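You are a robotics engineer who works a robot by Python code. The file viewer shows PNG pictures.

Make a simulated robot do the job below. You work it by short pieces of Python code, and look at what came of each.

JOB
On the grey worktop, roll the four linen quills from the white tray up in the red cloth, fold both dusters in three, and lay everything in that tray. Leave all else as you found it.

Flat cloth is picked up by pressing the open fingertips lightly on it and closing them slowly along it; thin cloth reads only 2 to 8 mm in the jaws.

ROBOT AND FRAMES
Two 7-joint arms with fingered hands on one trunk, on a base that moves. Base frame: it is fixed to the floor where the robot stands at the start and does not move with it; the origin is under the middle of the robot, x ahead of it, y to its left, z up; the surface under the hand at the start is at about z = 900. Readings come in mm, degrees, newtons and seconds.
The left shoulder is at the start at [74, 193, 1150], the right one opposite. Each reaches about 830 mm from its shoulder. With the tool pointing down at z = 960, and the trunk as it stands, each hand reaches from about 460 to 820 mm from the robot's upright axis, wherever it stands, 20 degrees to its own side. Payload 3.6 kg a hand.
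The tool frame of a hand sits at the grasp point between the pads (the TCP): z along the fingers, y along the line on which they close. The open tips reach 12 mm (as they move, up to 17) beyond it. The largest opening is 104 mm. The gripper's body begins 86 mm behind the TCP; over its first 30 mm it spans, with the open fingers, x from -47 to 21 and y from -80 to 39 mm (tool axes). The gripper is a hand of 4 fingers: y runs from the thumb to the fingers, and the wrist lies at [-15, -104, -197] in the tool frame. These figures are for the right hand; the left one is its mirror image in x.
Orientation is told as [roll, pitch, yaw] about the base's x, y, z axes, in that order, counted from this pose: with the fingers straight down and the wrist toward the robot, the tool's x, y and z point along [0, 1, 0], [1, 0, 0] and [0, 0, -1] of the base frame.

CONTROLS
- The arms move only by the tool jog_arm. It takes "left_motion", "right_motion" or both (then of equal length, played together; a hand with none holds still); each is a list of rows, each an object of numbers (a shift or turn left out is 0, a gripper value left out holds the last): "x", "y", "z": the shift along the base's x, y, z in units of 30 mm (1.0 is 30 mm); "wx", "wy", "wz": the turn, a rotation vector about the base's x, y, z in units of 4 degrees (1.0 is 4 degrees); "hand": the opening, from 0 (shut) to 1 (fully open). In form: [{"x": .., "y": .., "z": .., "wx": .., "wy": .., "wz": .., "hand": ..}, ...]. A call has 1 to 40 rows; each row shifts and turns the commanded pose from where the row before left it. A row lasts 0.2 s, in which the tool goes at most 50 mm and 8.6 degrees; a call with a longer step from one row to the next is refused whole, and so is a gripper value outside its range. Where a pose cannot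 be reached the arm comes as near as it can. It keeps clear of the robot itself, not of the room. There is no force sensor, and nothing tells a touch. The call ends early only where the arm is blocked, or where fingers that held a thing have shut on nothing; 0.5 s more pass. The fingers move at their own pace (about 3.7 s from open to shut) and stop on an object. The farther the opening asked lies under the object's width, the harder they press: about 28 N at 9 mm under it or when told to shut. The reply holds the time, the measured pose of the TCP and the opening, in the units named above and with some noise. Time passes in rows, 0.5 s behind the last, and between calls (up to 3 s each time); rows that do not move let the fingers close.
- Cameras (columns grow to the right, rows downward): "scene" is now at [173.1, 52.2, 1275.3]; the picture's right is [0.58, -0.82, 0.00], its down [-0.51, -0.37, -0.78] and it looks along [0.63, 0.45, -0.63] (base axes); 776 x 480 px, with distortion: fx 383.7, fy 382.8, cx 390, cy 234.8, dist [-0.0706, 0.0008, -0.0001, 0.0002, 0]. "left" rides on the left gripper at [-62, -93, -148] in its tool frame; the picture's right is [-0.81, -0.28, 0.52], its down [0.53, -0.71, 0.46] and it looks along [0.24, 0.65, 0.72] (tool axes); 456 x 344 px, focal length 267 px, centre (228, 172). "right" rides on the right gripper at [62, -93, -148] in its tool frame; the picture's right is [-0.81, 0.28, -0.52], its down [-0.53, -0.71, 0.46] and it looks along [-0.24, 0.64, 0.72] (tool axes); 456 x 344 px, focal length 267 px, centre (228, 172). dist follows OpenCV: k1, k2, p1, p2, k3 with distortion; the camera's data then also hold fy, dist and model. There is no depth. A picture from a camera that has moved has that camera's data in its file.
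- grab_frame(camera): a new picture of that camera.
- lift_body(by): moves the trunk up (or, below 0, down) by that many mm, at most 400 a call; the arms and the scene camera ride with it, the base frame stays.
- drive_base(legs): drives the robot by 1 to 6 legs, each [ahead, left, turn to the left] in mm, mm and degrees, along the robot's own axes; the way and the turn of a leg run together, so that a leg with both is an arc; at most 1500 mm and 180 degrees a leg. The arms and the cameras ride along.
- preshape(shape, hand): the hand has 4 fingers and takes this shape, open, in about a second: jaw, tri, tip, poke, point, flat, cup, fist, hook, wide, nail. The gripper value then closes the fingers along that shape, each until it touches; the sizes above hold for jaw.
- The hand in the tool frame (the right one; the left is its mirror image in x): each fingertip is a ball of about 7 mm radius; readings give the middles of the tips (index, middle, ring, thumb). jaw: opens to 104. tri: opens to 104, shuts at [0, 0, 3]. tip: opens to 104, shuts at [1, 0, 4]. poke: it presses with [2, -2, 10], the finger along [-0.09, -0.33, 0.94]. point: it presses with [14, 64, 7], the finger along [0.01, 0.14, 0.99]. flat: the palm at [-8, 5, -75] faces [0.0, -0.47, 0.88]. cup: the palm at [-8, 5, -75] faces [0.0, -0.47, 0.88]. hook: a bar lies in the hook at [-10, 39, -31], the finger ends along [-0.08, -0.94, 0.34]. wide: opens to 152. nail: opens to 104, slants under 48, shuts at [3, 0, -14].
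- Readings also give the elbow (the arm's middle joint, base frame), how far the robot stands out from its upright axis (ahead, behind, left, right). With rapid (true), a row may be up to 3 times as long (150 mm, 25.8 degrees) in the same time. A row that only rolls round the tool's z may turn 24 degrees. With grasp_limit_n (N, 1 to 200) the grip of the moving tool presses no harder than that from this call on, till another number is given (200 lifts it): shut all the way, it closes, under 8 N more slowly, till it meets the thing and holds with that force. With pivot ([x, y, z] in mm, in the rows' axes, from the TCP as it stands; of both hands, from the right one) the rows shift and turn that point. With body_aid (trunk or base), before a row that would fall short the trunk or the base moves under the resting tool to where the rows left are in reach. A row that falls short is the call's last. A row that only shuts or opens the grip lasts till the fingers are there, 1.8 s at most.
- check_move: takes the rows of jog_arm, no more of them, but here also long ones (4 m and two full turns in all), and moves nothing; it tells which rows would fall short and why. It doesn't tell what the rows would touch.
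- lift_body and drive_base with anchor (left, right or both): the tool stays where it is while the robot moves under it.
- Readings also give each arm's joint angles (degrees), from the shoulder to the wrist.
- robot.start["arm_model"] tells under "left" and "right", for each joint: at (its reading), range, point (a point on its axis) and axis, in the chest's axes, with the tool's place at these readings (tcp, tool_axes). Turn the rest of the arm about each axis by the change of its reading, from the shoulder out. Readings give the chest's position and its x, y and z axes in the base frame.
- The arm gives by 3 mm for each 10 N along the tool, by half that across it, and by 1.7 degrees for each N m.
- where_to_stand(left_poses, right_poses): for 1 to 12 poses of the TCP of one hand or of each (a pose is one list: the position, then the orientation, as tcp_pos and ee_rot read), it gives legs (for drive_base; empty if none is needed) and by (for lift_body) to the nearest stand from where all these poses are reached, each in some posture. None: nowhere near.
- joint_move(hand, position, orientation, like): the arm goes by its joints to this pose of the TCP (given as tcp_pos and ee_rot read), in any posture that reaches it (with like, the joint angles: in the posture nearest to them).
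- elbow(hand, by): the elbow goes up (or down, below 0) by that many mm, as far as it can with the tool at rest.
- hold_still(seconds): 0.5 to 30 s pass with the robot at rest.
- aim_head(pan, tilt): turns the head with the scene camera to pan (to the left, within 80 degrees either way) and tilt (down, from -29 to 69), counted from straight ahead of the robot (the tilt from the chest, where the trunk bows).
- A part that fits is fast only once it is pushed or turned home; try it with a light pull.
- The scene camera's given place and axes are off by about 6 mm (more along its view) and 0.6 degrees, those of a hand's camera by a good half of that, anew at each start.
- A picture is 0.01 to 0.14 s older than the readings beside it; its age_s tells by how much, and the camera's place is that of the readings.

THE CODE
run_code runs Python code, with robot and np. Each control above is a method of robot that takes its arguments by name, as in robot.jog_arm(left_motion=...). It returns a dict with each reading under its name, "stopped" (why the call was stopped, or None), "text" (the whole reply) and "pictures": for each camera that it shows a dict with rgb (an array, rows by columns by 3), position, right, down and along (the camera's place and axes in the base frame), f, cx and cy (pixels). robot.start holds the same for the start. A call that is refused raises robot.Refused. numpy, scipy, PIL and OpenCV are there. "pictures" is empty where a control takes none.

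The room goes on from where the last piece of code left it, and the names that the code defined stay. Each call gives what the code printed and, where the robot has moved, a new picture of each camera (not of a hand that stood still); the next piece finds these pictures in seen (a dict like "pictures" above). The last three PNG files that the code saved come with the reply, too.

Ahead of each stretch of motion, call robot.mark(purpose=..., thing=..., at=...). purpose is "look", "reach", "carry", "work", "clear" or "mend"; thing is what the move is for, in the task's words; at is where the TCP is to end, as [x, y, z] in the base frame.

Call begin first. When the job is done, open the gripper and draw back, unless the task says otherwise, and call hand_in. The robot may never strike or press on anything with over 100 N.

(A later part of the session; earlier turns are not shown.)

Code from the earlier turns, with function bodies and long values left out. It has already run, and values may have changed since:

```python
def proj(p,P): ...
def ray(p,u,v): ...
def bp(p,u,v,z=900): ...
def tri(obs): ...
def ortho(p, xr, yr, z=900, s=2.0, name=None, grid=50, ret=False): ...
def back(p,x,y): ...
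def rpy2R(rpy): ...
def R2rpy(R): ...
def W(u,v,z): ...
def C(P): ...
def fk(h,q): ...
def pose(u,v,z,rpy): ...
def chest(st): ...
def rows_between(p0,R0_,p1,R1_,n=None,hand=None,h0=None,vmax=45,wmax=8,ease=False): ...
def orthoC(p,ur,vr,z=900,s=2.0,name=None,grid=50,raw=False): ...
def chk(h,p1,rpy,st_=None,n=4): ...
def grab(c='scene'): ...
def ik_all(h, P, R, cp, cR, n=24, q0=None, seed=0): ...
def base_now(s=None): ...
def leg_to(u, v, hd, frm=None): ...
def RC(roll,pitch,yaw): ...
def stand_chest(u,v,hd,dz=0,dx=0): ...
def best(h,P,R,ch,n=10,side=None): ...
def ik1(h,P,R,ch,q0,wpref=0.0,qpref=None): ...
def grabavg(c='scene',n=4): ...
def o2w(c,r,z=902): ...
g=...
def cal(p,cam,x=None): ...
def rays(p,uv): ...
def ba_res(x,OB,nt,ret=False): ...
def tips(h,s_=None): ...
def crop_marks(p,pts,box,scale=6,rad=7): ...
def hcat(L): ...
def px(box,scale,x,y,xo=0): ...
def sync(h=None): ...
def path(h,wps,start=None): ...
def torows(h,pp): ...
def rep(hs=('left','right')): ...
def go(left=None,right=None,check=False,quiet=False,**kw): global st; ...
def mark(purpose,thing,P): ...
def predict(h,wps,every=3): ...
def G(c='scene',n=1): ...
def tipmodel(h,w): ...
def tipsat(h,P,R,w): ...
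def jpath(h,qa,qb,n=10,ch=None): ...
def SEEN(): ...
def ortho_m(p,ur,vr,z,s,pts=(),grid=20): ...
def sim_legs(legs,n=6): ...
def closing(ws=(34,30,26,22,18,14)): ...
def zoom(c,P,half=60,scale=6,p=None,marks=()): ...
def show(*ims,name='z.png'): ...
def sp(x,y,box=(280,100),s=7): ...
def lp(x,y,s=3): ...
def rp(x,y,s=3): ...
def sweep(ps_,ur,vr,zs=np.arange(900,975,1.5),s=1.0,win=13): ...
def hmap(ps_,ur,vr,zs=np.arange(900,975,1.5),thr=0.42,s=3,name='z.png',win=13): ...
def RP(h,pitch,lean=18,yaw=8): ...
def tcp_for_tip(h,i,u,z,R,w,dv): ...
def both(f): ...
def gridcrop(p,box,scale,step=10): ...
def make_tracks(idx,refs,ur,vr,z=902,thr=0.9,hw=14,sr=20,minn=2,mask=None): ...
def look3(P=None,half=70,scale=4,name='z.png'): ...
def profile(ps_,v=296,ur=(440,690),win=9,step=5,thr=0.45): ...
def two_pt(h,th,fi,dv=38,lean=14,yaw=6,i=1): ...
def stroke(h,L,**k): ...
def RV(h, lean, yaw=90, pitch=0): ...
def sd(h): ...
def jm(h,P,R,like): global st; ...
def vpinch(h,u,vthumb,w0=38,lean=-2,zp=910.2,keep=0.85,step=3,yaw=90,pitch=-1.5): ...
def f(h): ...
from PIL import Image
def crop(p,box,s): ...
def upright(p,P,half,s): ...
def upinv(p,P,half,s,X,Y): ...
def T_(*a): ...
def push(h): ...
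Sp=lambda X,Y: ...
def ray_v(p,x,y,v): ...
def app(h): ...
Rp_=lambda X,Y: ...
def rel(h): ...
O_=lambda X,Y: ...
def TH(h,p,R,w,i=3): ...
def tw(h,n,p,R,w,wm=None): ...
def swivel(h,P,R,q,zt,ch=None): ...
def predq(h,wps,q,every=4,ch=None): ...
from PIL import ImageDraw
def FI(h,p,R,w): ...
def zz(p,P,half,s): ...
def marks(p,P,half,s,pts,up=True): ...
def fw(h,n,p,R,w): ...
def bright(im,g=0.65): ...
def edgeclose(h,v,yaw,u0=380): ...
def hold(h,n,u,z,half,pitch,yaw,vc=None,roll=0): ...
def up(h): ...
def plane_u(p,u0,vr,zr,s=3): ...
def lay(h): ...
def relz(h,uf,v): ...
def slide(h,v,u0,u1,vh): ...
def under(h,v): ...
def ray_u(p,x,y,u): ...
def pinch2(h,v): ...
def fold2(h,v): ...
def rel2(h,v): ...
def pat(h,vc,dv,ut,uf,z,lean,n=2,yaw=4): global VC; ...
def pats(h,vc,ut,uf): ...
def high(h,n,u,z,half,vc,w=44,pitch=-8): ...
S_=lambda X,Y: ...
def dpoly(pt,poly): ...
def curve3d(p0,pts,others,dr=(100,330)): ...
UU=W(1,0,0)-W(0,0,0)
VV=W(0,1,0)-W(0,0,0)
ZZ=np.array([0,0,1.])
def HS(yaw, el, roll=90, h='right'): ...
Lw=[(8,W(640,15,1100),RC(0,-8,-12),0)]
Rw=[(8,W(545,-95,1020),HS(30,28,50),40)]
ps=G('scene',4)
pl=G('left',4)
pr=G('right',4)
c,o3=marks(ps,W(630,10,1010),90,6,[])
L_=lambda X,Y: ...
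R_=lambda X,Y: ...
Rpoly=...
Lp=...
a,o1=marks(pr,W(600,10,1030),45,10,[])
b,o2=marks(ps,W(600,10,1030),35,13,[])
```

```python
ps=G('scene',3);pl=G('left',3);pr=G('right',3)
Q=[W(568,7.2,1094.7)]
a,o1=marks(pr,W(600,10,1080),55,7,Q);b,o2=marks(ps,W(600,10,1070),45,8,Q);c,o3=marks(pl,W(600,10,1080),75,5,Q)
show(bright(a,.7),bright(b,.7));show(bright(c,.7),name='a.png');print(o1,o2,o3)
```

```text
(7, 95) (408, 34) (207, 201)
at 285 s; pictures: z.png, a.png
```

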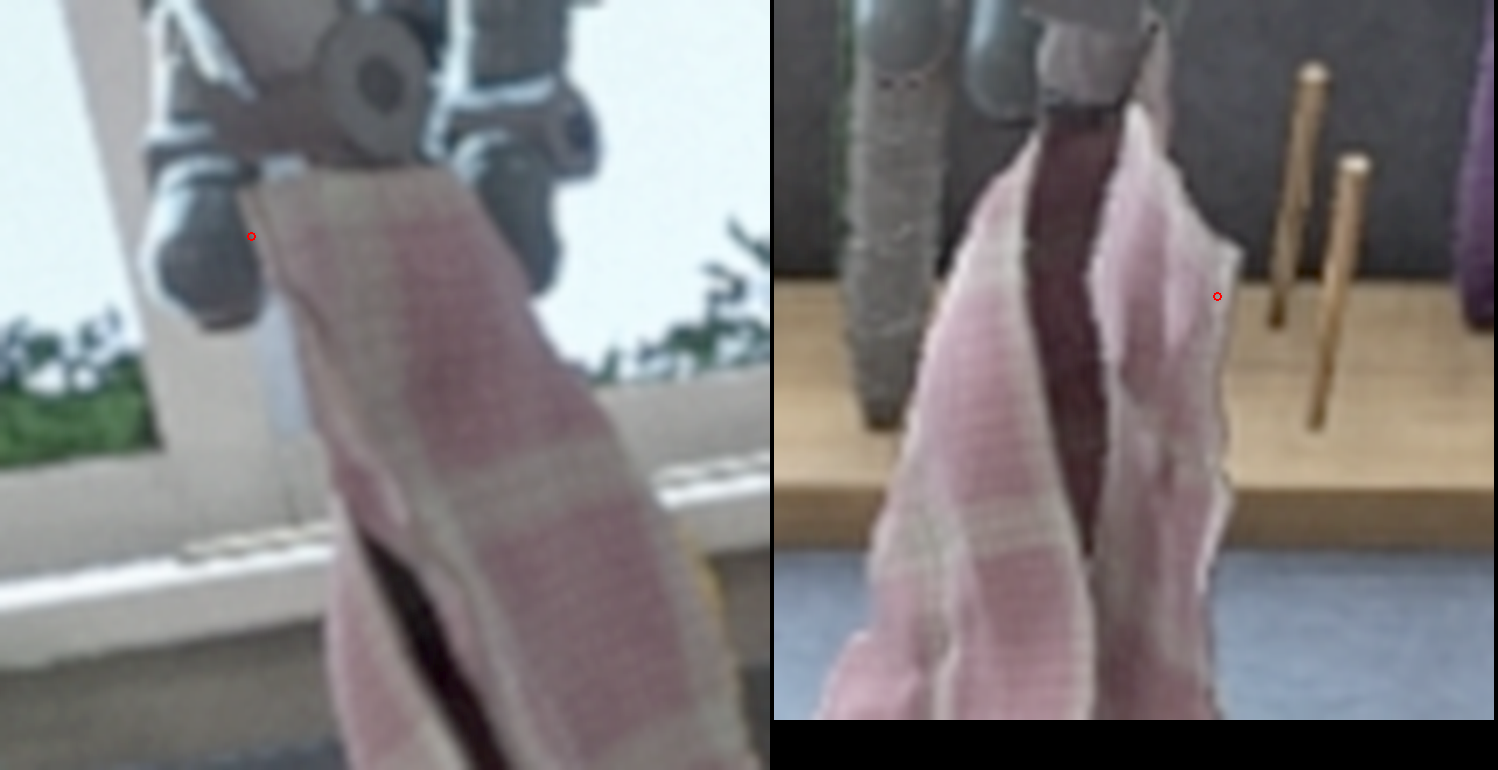

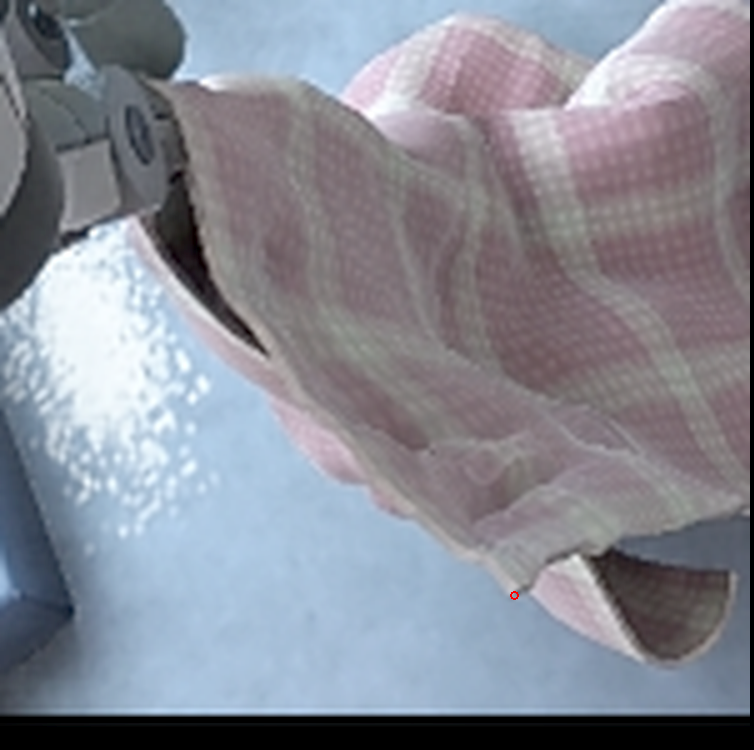

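```python
P3=tri([(pr,7+240/7-.5,95+188/7-.5),(ps,408+468/8-.5,34+250/8-.5),(pl,207+520/5-.5,201+597/5-.5)]);print(C(P3[0]),P3[1].round(1))
print('edge low',T_((ps,408+(1228-774)/8-.5,34+500/8-.5),(pl,207+612/5-.5,201+548/5-.5)))
RG=HS(16,8,-88)
g=W(578,9,1088)
Rw=[(9,W(530,-55,1060),HS(24,20,-20),38),(9,g-RG[:,2]*48,RG,38)]
predict('right',Rw,3)
mark('reach','pink duster corner',Rw[-1][1])
ok=go(right=Rw)
ps=G('scene',3);pl=G('left',3);pr=G('right',3)
Q=[P3[0],g]
a,o1=marks(pr,W(580,10,1090),60,6,Q);b,o2=marks(ps,W(580,10,1080),45,8,Q);c,o3=marks(pl,W(580,10,1090),75,5,Q)
show(bright(a,.7),bright(b,.7));show(bright(c,.7),name='a.png');print(o1,o2,o3)
```

```text
Traceback (most recent call last):
  File "code155", line 2, in <module>
    P3=tri([(pr,7+240/7-.5,95+188/7-.5),(ps,408+468/8-.5,34+250/8-.5),(pl,207+520/5-.5,201+597/5-.5)]);print(C(P3[0]),P3[1].round(1))
                                                                                                                      ^^^^^^^^^^^
AttributeError: 'list' object has no attribute 'round'. Did you mean: 'count'?
at 285 s; pictures: none, as the robot has not moved
```

```python
print(C(P3[0]),P3[1])
print('edge low',T_((ps,408+(1228-774)/8-.5,34+500/8-.5),(pl,207+612/5-.5,201+548/5-.5)))
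RG=HS(16,8,-88)
g=W(578,9,1088)
Rw=[(9,W(530,-55,1060),HS(24,20,-20),38),(9,g-RG[:,2]*48,RG,38)]
predict('right',Rw,3)
go(right=Rw,check=True)
```

```text
[ 566.2    5.8 1100.1] [array([ 0.8, -2.1]), array([-0.8,  1.4]), array([-0.5, -0.7])]
edge low (array([ 576.4,    0.8, 1062. ]), array([[-0.4, -0.1],
       [ 0.8, -0.2]]))
0 [ 542.4  -91.1 1024.7] [66.0, 65.0, -56.0, 132.0, -26.0, -55.0, 126.0] 0.0 elb [ 158.8 -380.3 1043.1] wr [ 325.4 -143.6 1038. ]
3 [ 535.5  -78.5 1038.5] [67.0, 68.0, -59.0, 130.0, -42.0, -44.0, 121.0] 0.0 elb [ 150.9 -387.6 1054.7] wr [ 327.2 -159.4 1028.8]
6 [ 531.   -64.7 1051.6] [69.0, 70.0, -60.0, 127.0, -60.0, -32.0, 120.0] 0.0 elb [ 147.7 -392.2 1065.4] wr [ 339.1 -177.7 1031.1]
9 [ 530.   -49.9 1064.1] [73.0, 71.0, -59.0, 125.0, -76.0, -20.0, 119.0] 0.0 elb [ 152.1 -393.3 1074.3] wr [ 355.6 -189.1 1048.5]
12 [ 530.2  -33.8 1076. ] [82.0, 71.0, -63.0, 125.0, -76.0, -10.0, 102.0] 0.0 elb [ 163.6 -392.3 1086.8] wr [ 365.2 -184.7 1077.8]
15 [ 531.1  -16.4 1087.4] [111.0, 71.0, -89.0, 125.0, -60.0, -6.0, 74.0] 0.0 elb [ 184.3 -390.9 1134.8] wr [ 372.1 -171.9 1110.9]
end [137.0, 67.0, -114.0, 126.0, -49.0, -7.0, 57.0] [ 199.4 -382.2 1186.6] [ 375.1 -158.4 1133.4]
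CHECK: every row is in reach
at 285 s; pictures: scene
```

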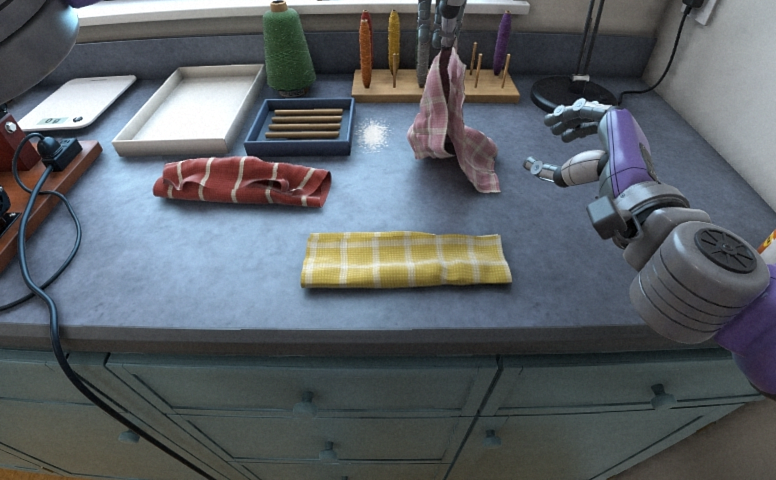

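```python
RG=HS(6,10,-84)
g=W(579,8.5,1086)
Rw=[(9,W(530,-50,1060),HS(14,22,-18),38),(9,g-RG[:,2]*46,RG,38)]
mark('reach','pink duster corner',Rw[-1][1])
ok=go(right=Rw)
ps=G('scene',3);pl=G('left',3);pr=G('right',3)
Q=[P3[0],g]
a,o1=marks(pr,W(580,10,1090),60,6,Q);b,o2=marks(ps,W(580,10,1080),45,8,Q);c,o3=marks(pl,W(580,10,1090),75,5,Q)
show(bright(a,.7),bright(b,.7));show(bright(c,.7),name='a.png');print(o1,o2,o3)
```

```text
right tcp [ 534.4    4.8 1093.9] rpy [-80.   -6.   95.1] w 38.3 err [ 0.5  1.  -0.1] elbow [ 216.6 -374.2 1160. ] q [123.0, 64.0, -99.0, 132.0, -4.0, -24.0, 14.0]
   tips [[534.9, 31.8, 1089.9], [537.4, 30.1, 1106.8], [536.9, 28.7, 1122.9], [539.9, -21.8, 1090.7]]
t 288.8 chest z 1163.3 stopped None
(138, 180) (412, 33) (219, 227)
at 289 s; pictures: scene, right, z.png, a.png
```

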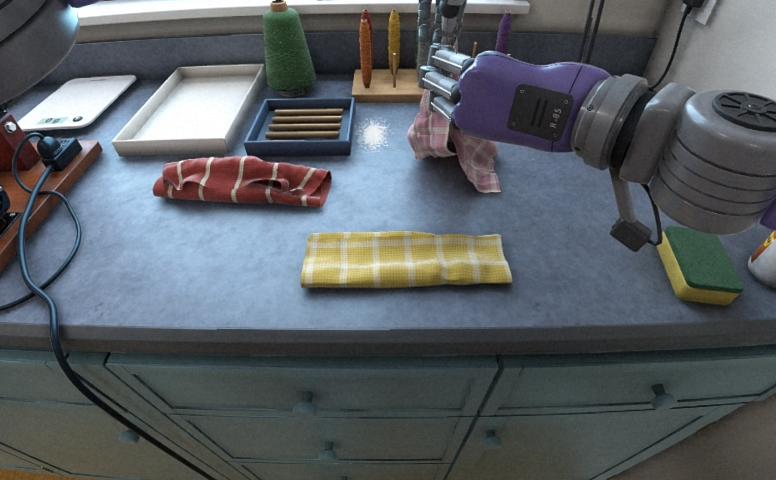

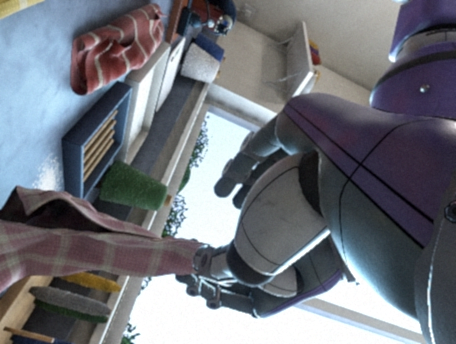

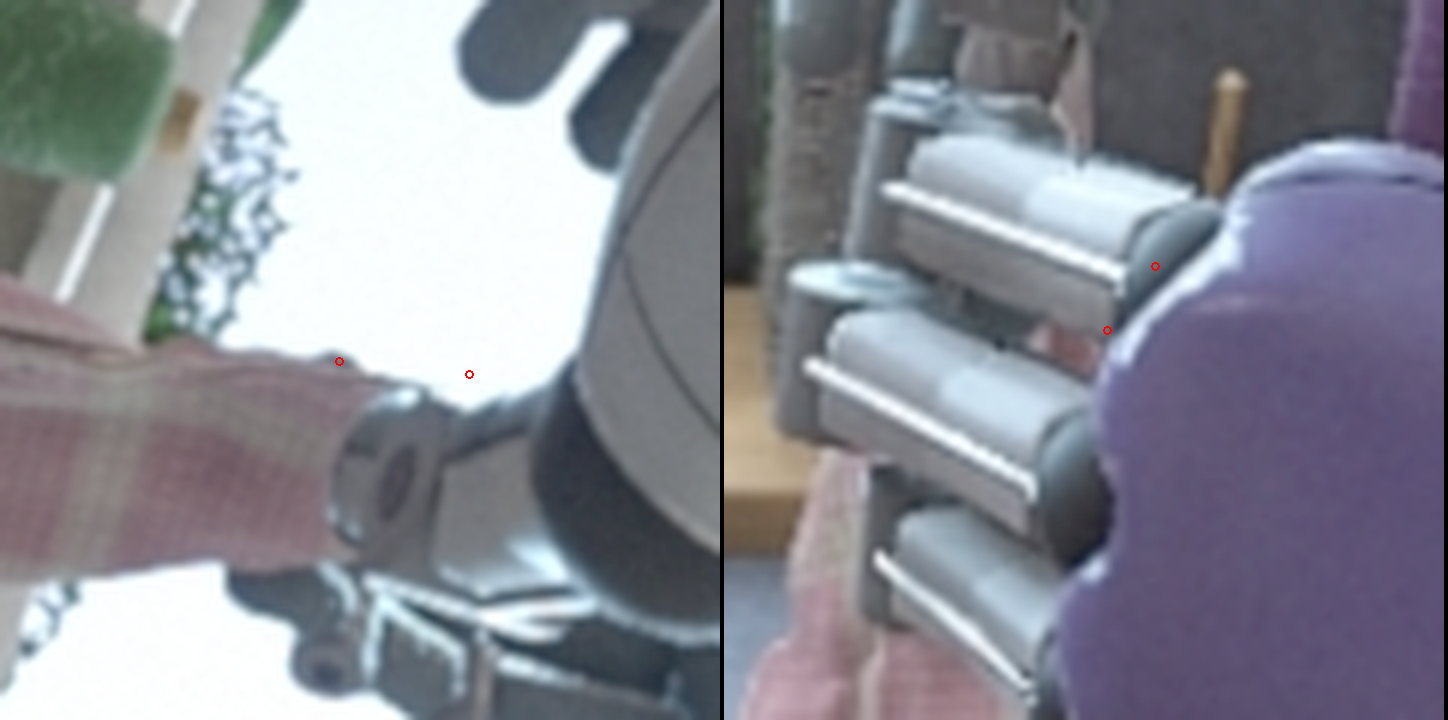

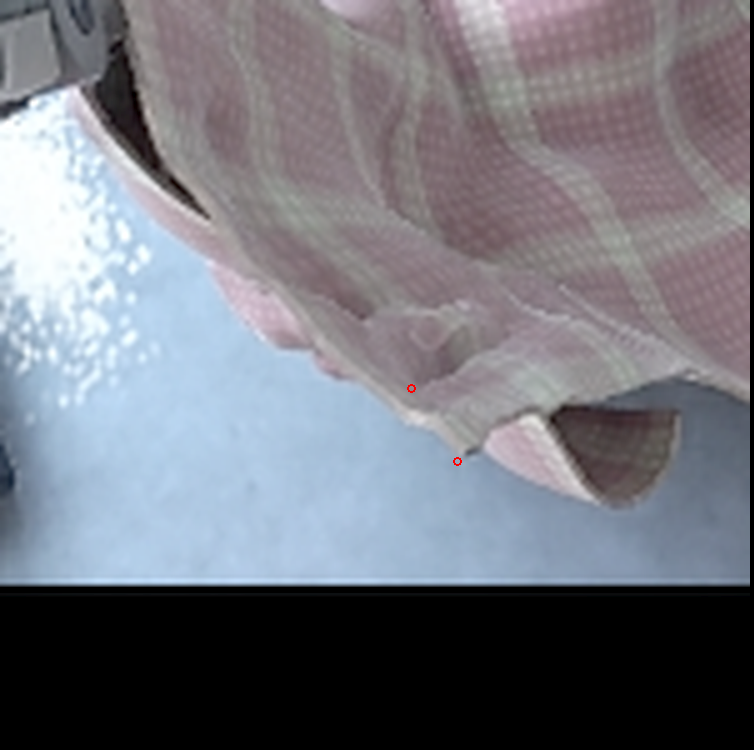

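```python
g=W(584,6,1085)
Rw=[(4,g,RG,30),(6,g,RG,0),(1,None,None,0)]
mark('reach','pink duster corner',g)
ok=go(right=Rw)
ps=G('scene',3);pl=G('left',3);pr=G('right',3)
a,o1=marks(pr,W(580,10,1090),60,6,[]);c,o3=marks(pl,W(590,10,1090),75,5,[])
show(bright(a,.7),bright(c,.7))
```

```text
right tcp [ 584.8    6.9 1084.5] rpy [-79.9  -6.1  95. ] w 0.0 err [ 0.8  0.9 -0.5] elbow [ 242.4 -356.8 1151. ] q [120.0, 58.0, -96.0, 120.0, -6.0, -19.0, 15.0]
   tips [[587.4, 10.5, 1076.4], [590.0, 8.4, 1094.7], [589.2, 4.4, 1111.2], [589.6, -0.4, 1083.7]]
t 293.1 chest z 1163.3 stopped None
at 293 s; pictures: scene, right, z.png
```

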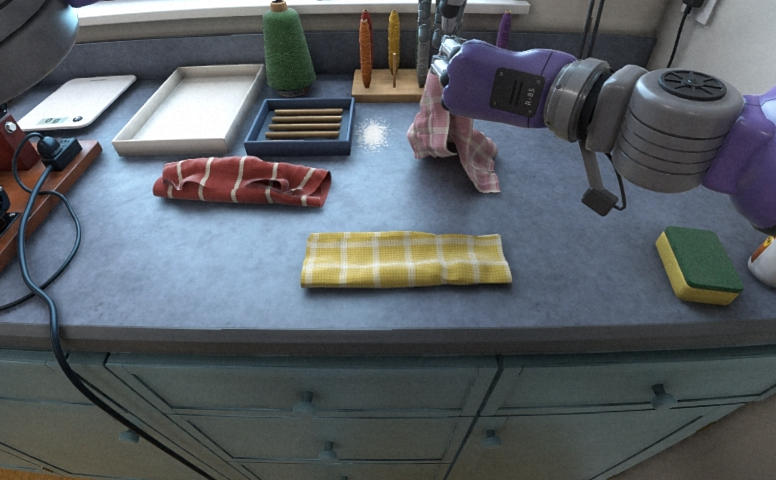

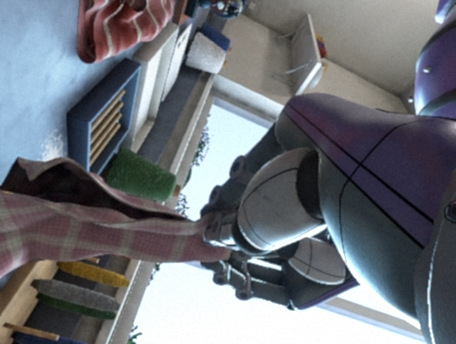

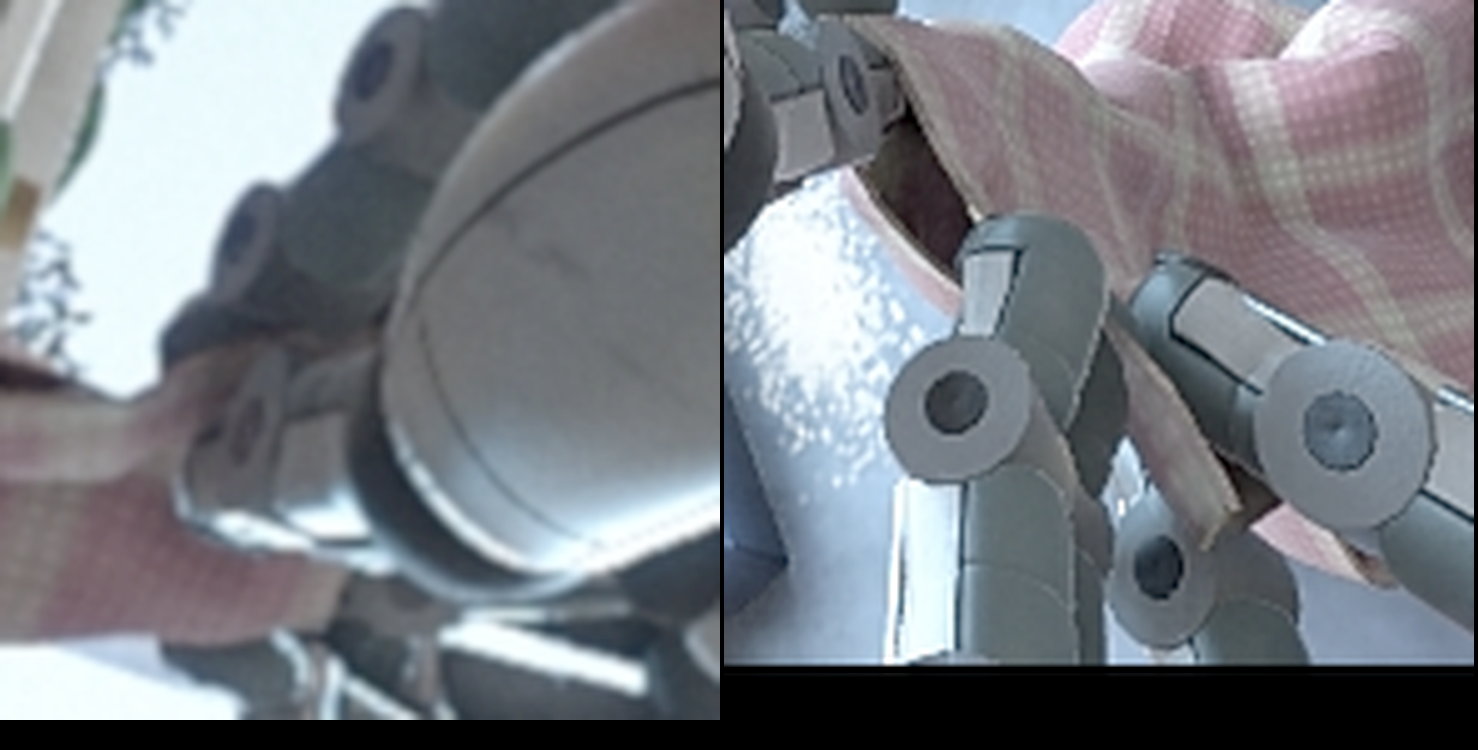

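```python
Lw=[(3,W(648,17,1101),None,16),(2,W(655,30,1125),None,26),(5,W(620,140,1125),RP('left',-8,28,8),40),(8,W(560,175,1060),RP('left',-10,58,0),40)]
RS=RC(18,-42,18)
Rw=[(5,None,None,0),(13,W(565,-15,1225),RS,0)]
for h,w_ in (('left',Lw),('right',Rw)): predict(h,w_,4)
mark('carry','pink duster',Rw[-1][1])
ok=go(left=Lw,right=Rw)
```

```text
0 [ 642.4   15.2 1100.1] [134.0, 8.0, -89.0, 68.0, 68.0, -69.0, 53.0] 0.0 elb [ 355.8  292.6 1234.2] wr [ 517.4   57.  1280.9]
4 [ 655.   30. 1125.] [136.0, 8.0, -88.0, 63.0, 70.0, -69.0, 48.0] 0.0 elb [ 353.2  292.3 1243.1] wr [ 530.    71.8 1305.8]
8 [ 628.3  125.1 1125. ] [128.0, 34.0, -79.0, 85.0, 78.0, -60.0, 52.0] 0.0 elb [ 323.1  430.1 1202.1] wr [ 514.6  230.1 1286.6]
12 [ 598.   160.1 1113.7] [119.0, 49.0, -74.0, 97.0, 83.0, -48.0, 56.0] 0.0 elb [ 279.9  494.7 1161.5] wr [ 484.4  305.5 1240.2]
16 [ 567.8  174.3 1072.8] [107.0, 59.0, -73.0, 107.0, 82.0, -28.0, 62.0] 0.0 elb [ 232.9  533.2 1121.4] wr [ 450.   345.1 1156.8]
end [103.0, 61.0, -73.0, 109.0, 81.0, -23.0, 64.0] [ 222.5  538.9 1112.2] [ 441.2  350.2 1132.4]
0 [ 584.    6. 1085.] [120.0, 59.0, -97.0, 120.0, -5.0, -19.0, 15.0] 0.0 elb [ 241.4 -357.9 1152.4] wr [ 402.6 -119.2 1123.2]
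4 [ 584.    6. 1085.] [120.0, 59.0, -97.0, 120.0, -6.0, -19.0, 15.0] 0.0 elb [ 241.4 -357.8 1153. ] wr [ 402.6 -119.2 1123.2]
8 [ 581.9    3.6 1100.8] [120.0, 59.0, -91.0, 121.0, 8.0, -23.0, 32.0] 0.0 elb [ 239.4 -359.3 1153.8] wr [ 401.6 -119.5 1149.8]
12 [ 576.    -2.8 1143.7] [126.0, 60.0, -88.0, 120.0, 29.0, -27.0, 46.0] 0.0 elb [ 233.2 -362.9 1174.5] wr [ 400.4 -128.2 1202.5]
16 [ 567.5  -12.3 1206.8] [134.0, 61.0, -85.0, 116.0, 54.0, -32.0, 56.0] 0.0 elb [ 225.4 -364.7 1201.2] wr [ 398.6 -143.7 1272. ]
end [136.0, 61.0, -84.0, 115.0, 60.0, -34.0, 58.0] [ 224.1 -364.3 1207.4] [ 398.  -148.4 1291. ]
left tcp [ 559.6  176.1 1060.4] rpy [-57.8 -10.2  -0.2] w 36.6 err [-0.4  1.1  0.4] elbow [ 221.8  538.6 1114. ] q [102.0, 61.0, -73.0, 109.0, 81.0, -23.0, 63.0]
   tips [[586.3, 170.0, 1068.1], [588.3, 178.6, 1053.5], [590.3, 190.1, 1041.7], [532.5, 172.9, 1054.3]]
right tcp [ 565.5  -13.7 1224.7] rpy [ 18.1 -42.3  18. ] w 0.0 err [ 0.5  1.3 -0.3] elbow [ 224.8 -363.6 1207. ] q [134.0, 61.0, -83.0, 115.0, 59.0, -34.0, 59.0]
   tips [[565.6, -4.4, 1225.0], [574.1, -20.5, 1221.2], [578.5, -36.8, 1218.8], [563.2, -14.3, 1217.0]]
t 297.2 chest z 1166.2 stopped None
at 297 s; pictures: scene, right, left
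```

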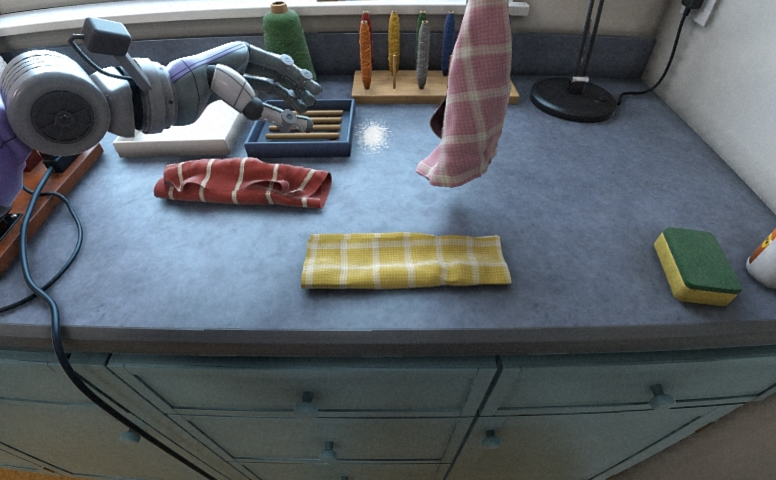

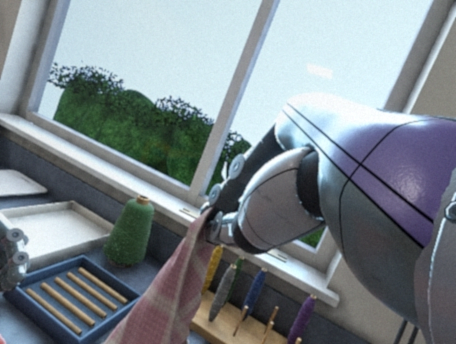

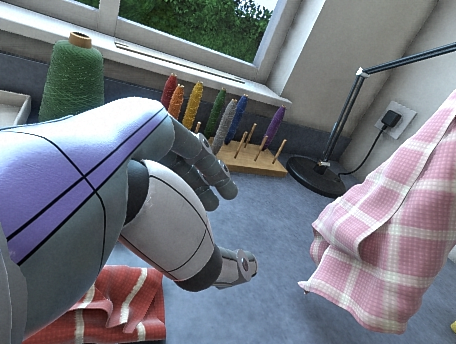

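```python
p0=G('scene',1);ps=G('scene',3);pl=G('left',3);pr=G('right',2);p1=G('scene',1)
print(np.abs(p0['rgb'][0:200,400:520].astype(int)-p1['rgb'][0:200,400:520]).mean())
show(bright(crop(ps,(390,0,540,200),5),.75));show(bright(crop(pl,(280,80,456,344),4),.85),name='a.png')
```

```text
2.2020138888888887
at 300 s; pictures: z.png, a.png
```

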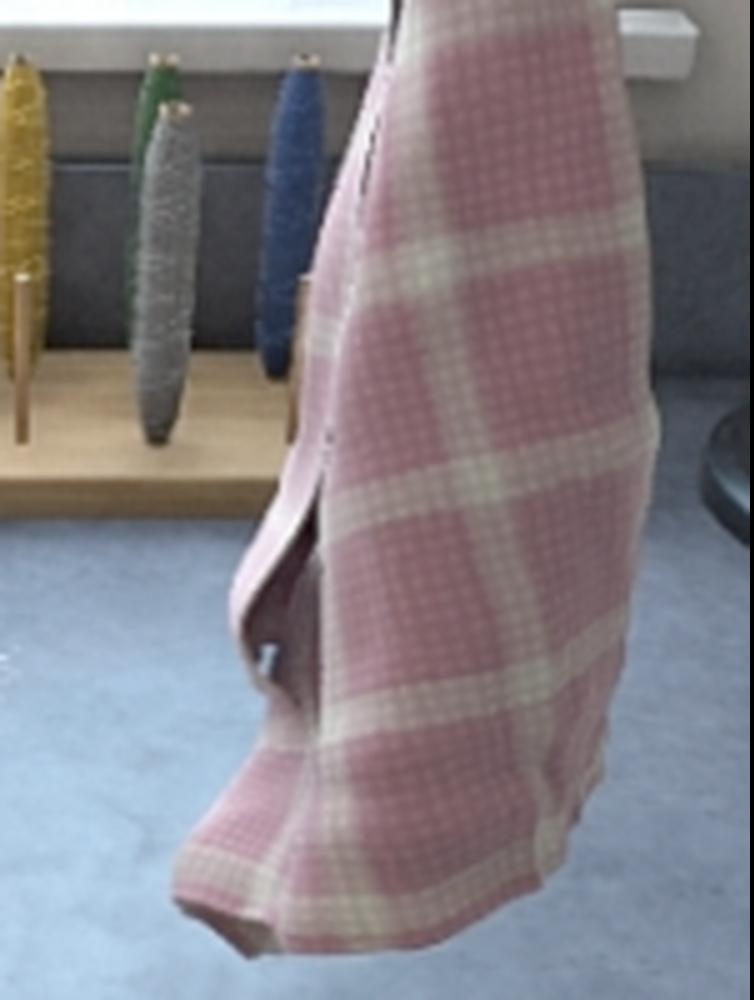

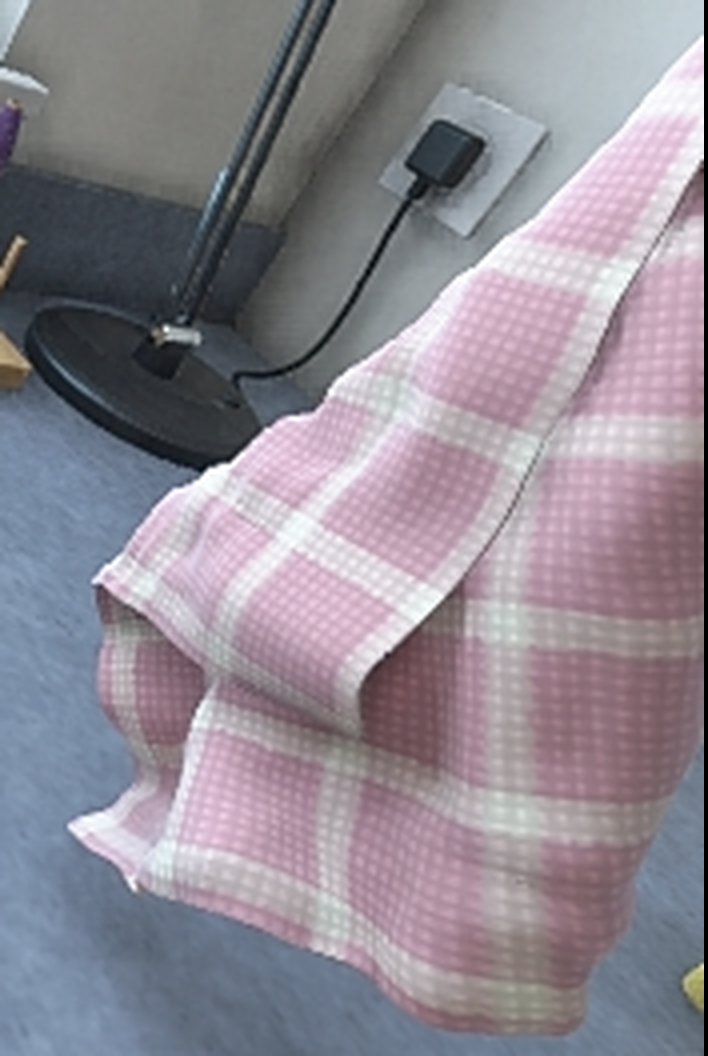

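```python
S_=lambda X,Y:(ps,390+X/5-.5,Y/5-.5)
L_=lambda X,Y:(pl,280+X/4-.5,80+Y/4-.5)
print('P2 a',T_(S_(175,900),L_(137,888)))
print('P2 b',T_(S_(175,900),L_(70,825)))
print('P2 c',T_(S_(252,958),L_(137,888)),T_(S_(252,958),L_(70,825)))
print('cross1',T_(S_(262,885),L_(332,912)),T_(S_(362,912),L_(520,990)))
print('cross2',T_(S_(335,725),L_(512,815)))
print('P1?',T_(S_(318,740),L_(358,735)),T_(S_(270,690),L_(358,735)),T_(S_(232,620),L_(358,735)))
# epipolar lines of left-camera points in the scene picture
im=Image.fromarray(bright(crop(ps,(390,0,540,200),5),.75));d_=ImageDraw.Draw(im)
for (X,Y),col in (((137,888),'red'),((70,825),'blue'),((358,735),'green'),((332,912),'orange'),((520,990),'cyan'),((340,760),'magenta')):
    p,x,y=L_(X,Y);o=np.array(p['position']);d=bp(p,x,y,o[2]-50)-o;d/=np.linalg.norm(d)
    pts=[tuple((np.array(proj(ps,o+t*d))+.5-[390,0])*5) for t in range(250,460,10)];d_.line(pts,fill=col,width=1)
im.save('z.png')
```

```text
P2 a (array([543.9,  42.6, 968. ]), array([[-0.8,  1.6],
       [ 0.8, -2.1]]))
P2 b (array([569.4,  38.4, 951.5]), array([[ 0.3, -0.6],
       [-0.3,  0.7]]))
P2 c (array([552.9,  19.5, 944.3]), array([[-0. ,  0.1],
       [ 0. , -0.1]])) (array([581.6,  13.3, 924.4]), array([[ 1.1, -2.2],
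       [-1. ,  2.6]]))
cross1 (array([514.7,  25.6, 998. ]), array([[ 0.1, -0.2],
       [-0.1,  0.2]])) (array([ 485.8,    8.9, 1013. ]), array([[ 0.1, -0.2],
       [-0.1,  0.2]]))
cross2 (array([ 508.1,   15.6, 1043.9]), array([[-0.1,  0.4],
       [ 0.2, -0.4]]))
P1? (array([ 540. ,   11.7, 1023.1]), array([[ 0.9, -2.6],
       [-1. ,  3. ]])) (array([ 536.6,   25.3, 1034.4]), array([[-0.1,  0.4],
       [ 0.2, -0.5]])) (array([ 534.2,   36.8, 1046.9]), array([[-2. ,  5.5],
       [ 2.7, -6.5]]))
at 300 s; pictures: z.png
```

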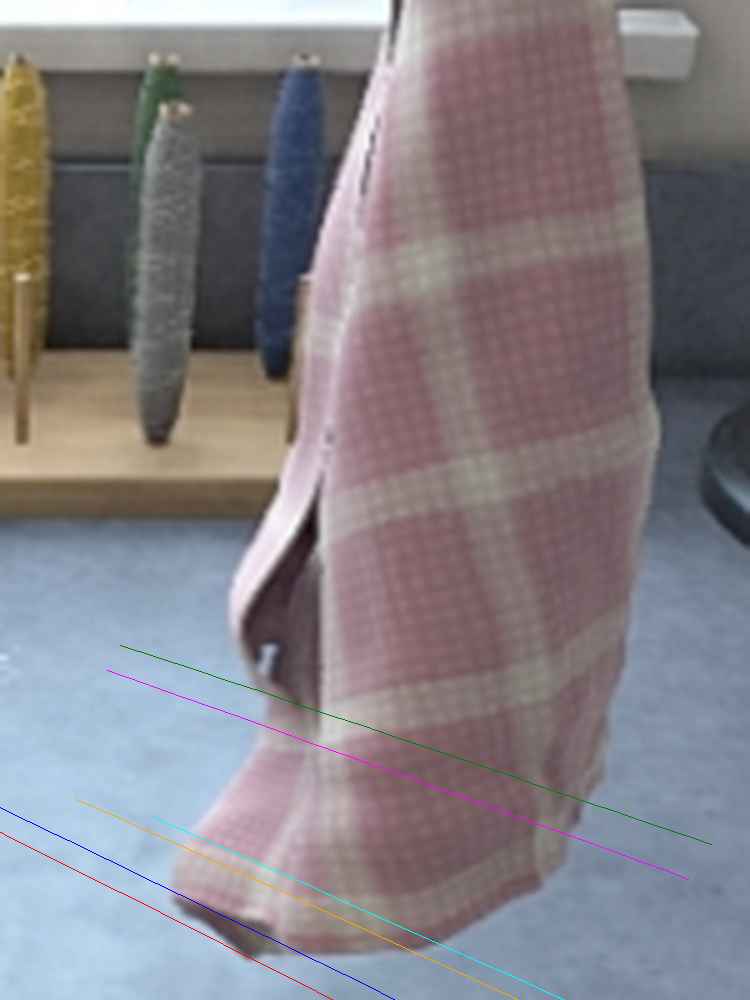

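```python
leg=leg_to(-160,322,0);sim_legs([leg])
mark('carry','pink duster',W(421,229,1225))
st=robot.drive_base(legs=[[float(a) for a in leg]]); sync(); print(base_now(),st['stopped'])
Rw=[(12,W(480,285,1228),RP('right',-2,42,-30),0)]
Lw=[(12,W(380,440,1055),HS(-42,25,80,'left'),40)]
for h,w_ in (('left',Lw),('right',Rw)): predict(h,w_,4)
go(left=Lw,right=Rw,check=True)
```

```text
-40 125 0 pedal 229 | -64 165 0 pedal 236 | -88 204 0 pedal 250 | -112 243 0 pedal 272 | -136 283 0 pedal 296 | -160 322 0 pedal 320 | 
(-163.6, 322.0, -0.2) None
0 [ 413.8  412.9 1060. ] [98.0, 62.0, -69.0, 113.0, 68.0, -24.0, 77.0] 0.0 elb [  74.3  778.3 1106.2] wr [ 285.5  581.9 1131.1]
4 [ 401.5  422.7 1058.2] [83.0, 62.0, -55.0, 125.0, 32.0, -39.0, 111.0] 0.0 elb [  56.4  780.2 1072.2] wr [ 234.3  557.2 1121.7]
8 [ 389.2  432.6 1056.4] [76.0, 59.0, -50.0, 135.0, 13.0, -60.0, 127.0] 0.0 elb [  56.7  769.7 1045.1] wr [ 193.   523.7 1113.6]
end [73.0, 53.0, -50.0, 139.0, 3.0, -76.0, 133.0] [  67.9  751.5 1022.6] [ 169.7  494.5 1108.6]
0 [ 426.   225.7 1224.8] [134.0, 59.0, -82.0, 114.0, 58.0, -38.0, 65.0] 0.0 elb [  87.2 -120.9 1209.9] wr [ 255.7   98.7 1294.8]
4 [ 445.6  247.3 1226. ] [136.0, 50.0, -81.0, 110.0, 56.0, -54.0, 84.0] 0.0 elb [ 121.3  -88.8 1224.8] wr [ 268.6  143.5 1315.1]
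8 [ 465.3  268.8 1227.1] [137.0, 40.0, -80.0, 101.0, 60.0, -66.0, 98.0] 0.0 elb [ 150.6  -48.6 1242.3] wr [ 290.7  185.3 1339.4]
end [138.0, 33.0, -80.0, 92.0, 65.0, -73.0, 107.0] [ 168.4  -14.5 1253.9] [ 313.2  213.3 1358.7]
CHECK: every row is in reach
at 304 s; pictures: scene, right, left
```

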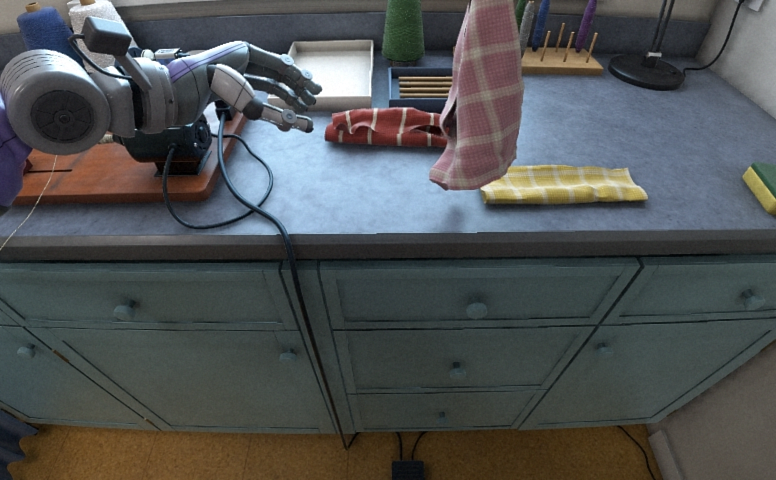

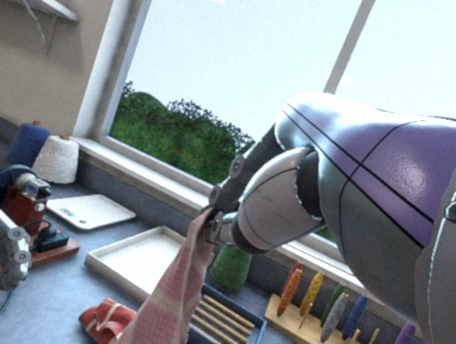

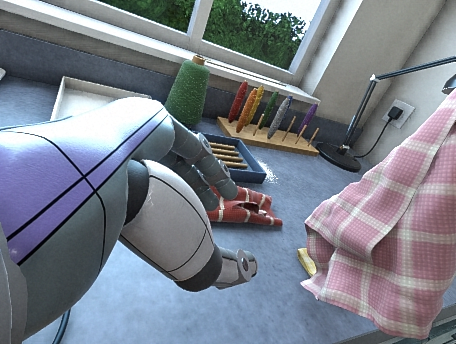

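```python
Rw=[(10,W(480,280,1228),RP('right',-2,42,-30),0)]
Lw=[(10,W(385,445,1055),HS(-55,28,80,'left'),40)]
mark('work','pink duster',Rw[-1][1])
ok=go(left=Lw,right=Rw)
```

```text
left tcp [ 384.9  445.6 1055.7] rpy [-61.8  -8.9  30.5] w 36.6 err [-0.1  0.6  0.7] elbow [  47.3  788.5 1073. ] q [84.0, 65.0, -57.0, 135.0, 18.0, -55.0, 129.0]
   tips [[411.0, 454.3, 1063.2], [408.6, 461.7, 1048.0], [404.8, 471.8, 1035.4], [363.1, 429.0, 1050.4]]
right tcp [ 478.9  281.6 1228.4] rpy [ 42.8  -1.8 -30. ] w 0.0 err [-1.1  1.6  0.4] elbow [ 167.2  -15.2 1251. ] q [140.0, 33.0, -80.0, 92.0, 66.0, -74.0, 106.0]
   tips [[485.3, 288.0, 1230.5], [479.3, 276.1, 1217.3], [469.2, 263.7, 1210.4], [473.7, 286.5, 1225.6]]
t 307.6 chest z 1160.3 stopped None
at 308 s; pictures: scene, right, left
```

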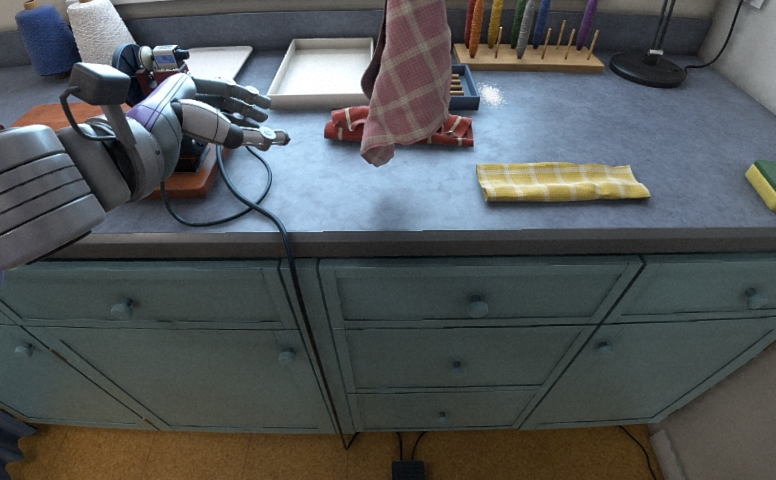

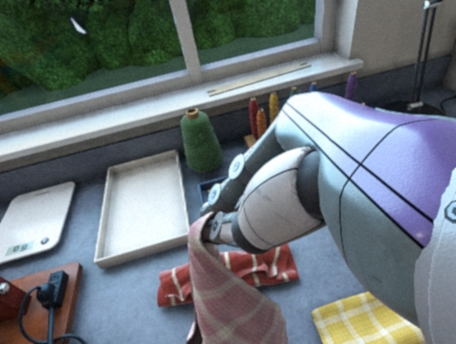

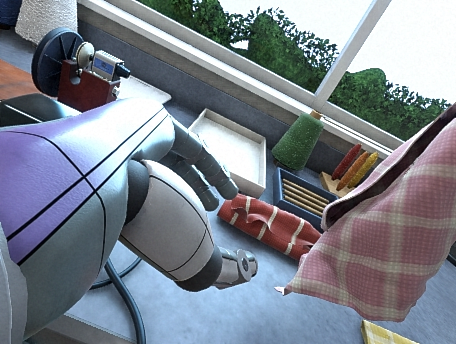

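```python
p0=G('scene',1);ps=G('scene',3);pl=G('left',3);pr=G('right',2);p1=G('scene',1)
print(np.abs(p0['rgb'][0:200,350:500].astype(int)-p1['rgb'][0:200,350:500]).mean())
show(bright(crop(ps,(340,0,520,200),5),.75));show(bright(crop(pl,(200,60,456,344),4),.85),name='a.png');show(bright(crop(pr,(100,144,340,344),4),.85),name='b.png')
```

```text
4.845411111111111
at 311 s; pictures: z.png, a.png, b.png
```

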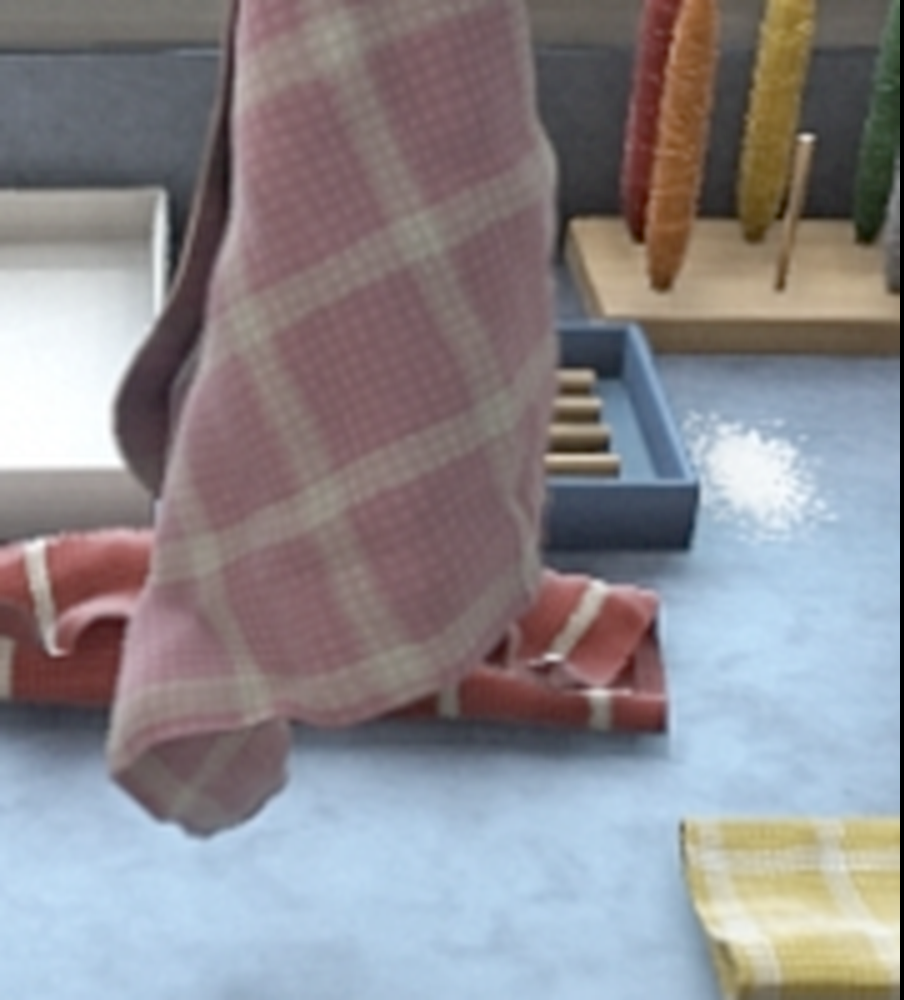

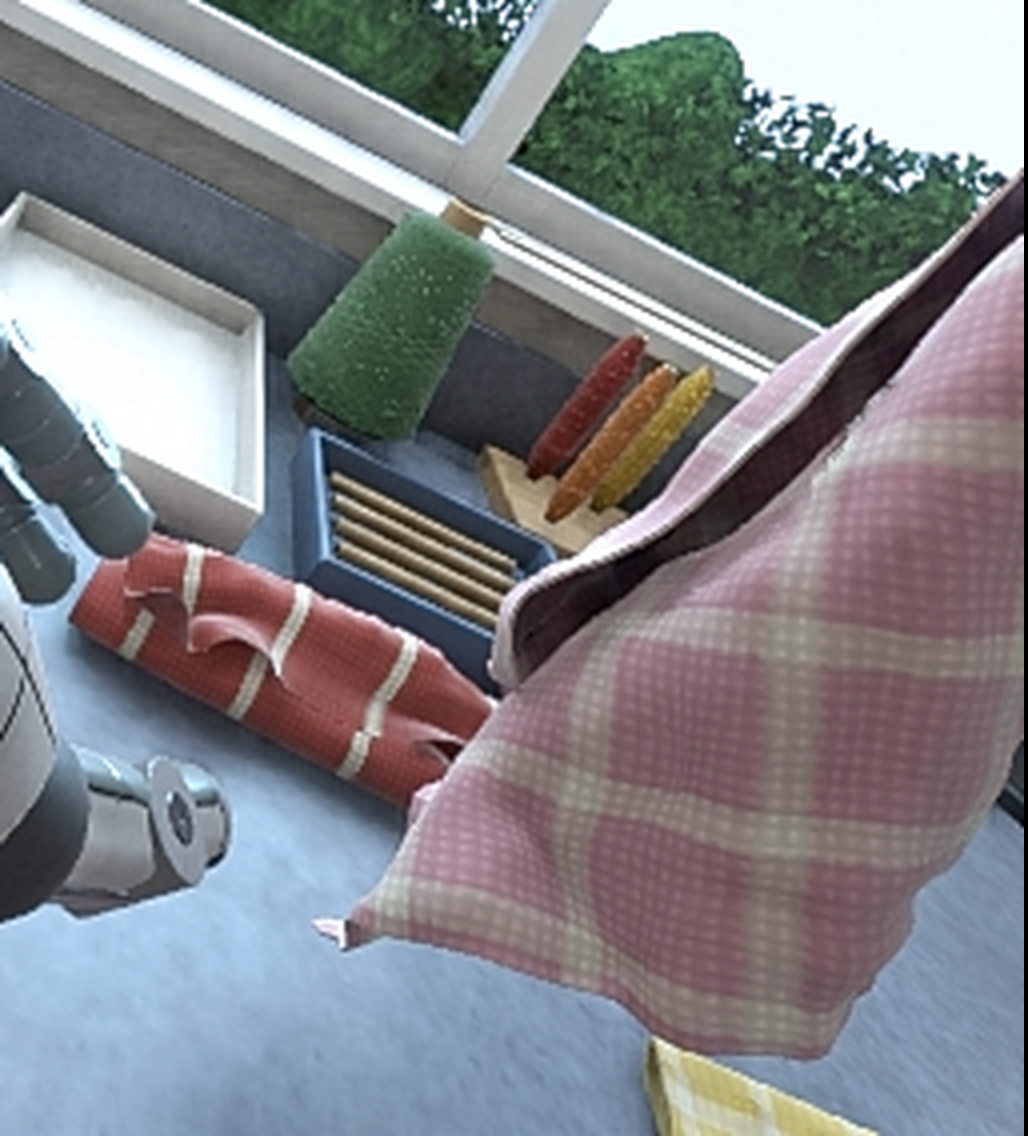

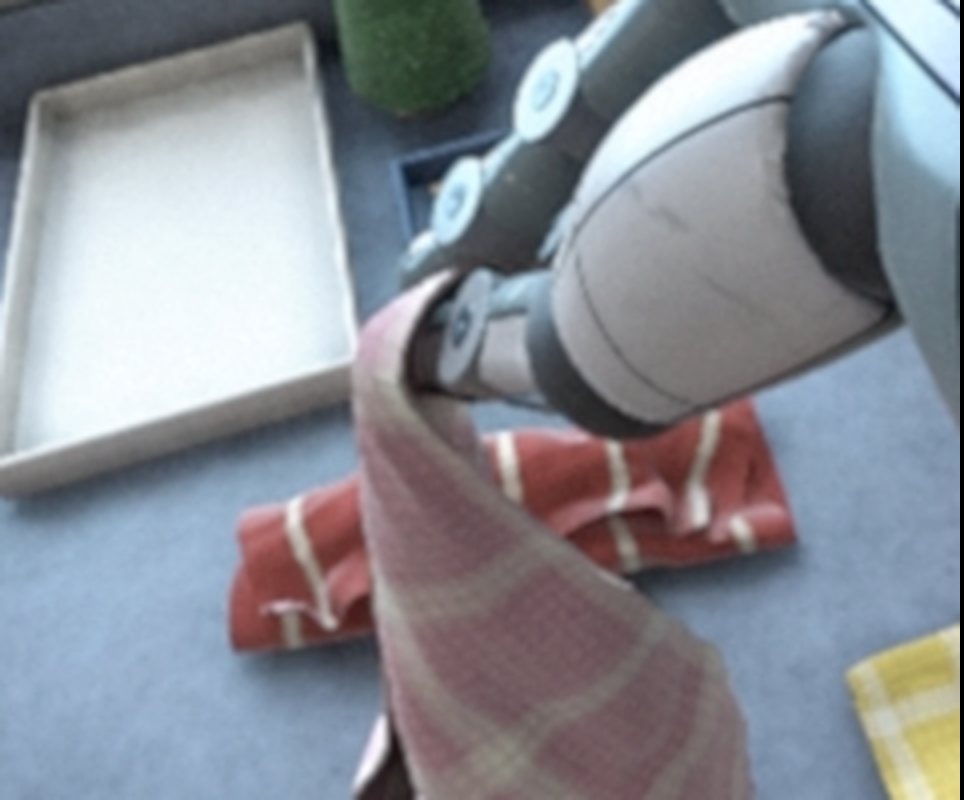

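```python
p0=G('scene',1);ps=G('scene',2);pl=G('left',2);pr=G('right',2);p1=G('scene',1)
print(np.abs(p0['rgb'][0:200,350:500].astype(int)-p1['rgb'][0:200,350:500]).mean())
show(bright(crop(ps,(340,0,520,200),5),.75));show(bright(crop(pl,(200,60,456,344),4),.85),name='a.png')
S_=lambda X,Y:(ps,340+X/5-.5,Y/5-.5)
L_=lambda X,Y:(pl,200+X/4-.5,60+Y/4-.5)
print('c2',T_(S_(390,672),L_(770,1005)),'c3',T_(S_(252,700),L_(585,965)))
print('c2up',T_(S_(322,503),L_(778,835)),'c3up',T_(S_(203,555),L_(580,793)))
print('P1',T_(S_(152,492),L_(502,690)),'bulge',T_(S_(115,410),L_(508,605)))
```

```text
2.2184222222222223
c2 (array([ 402.3,  288.3, 1030. ]), array([[ 0.2, -1.4],
       [-1. ,  1.6]])) c3 (array([ 408.6,  319.4, 1016.6]), array([[-0.1,  0.5],
       [ 0.4, -0.6]]))
c2up (array([ 416.7,  304. , 1061.2]), array([[-0. ,  0.4],
       [ 0.3, -0.5]])) c3up (array([ 432.5,  330.3, 1040.2]), array([[-0.1,  0.7],
       [ 0.5, -0.8]]))
P1 (array([ 461.7,  343. , 1039.9]), array([[-0.1,  1.7],
       [ 1.1, -1.7]])) bulge (array([ 470.3,  351.2, 1057.1]), array([[-0. ,  1.5],
       [ 0.9, -1.5]]))
at 311 s; pictures: z.png, a.png
```

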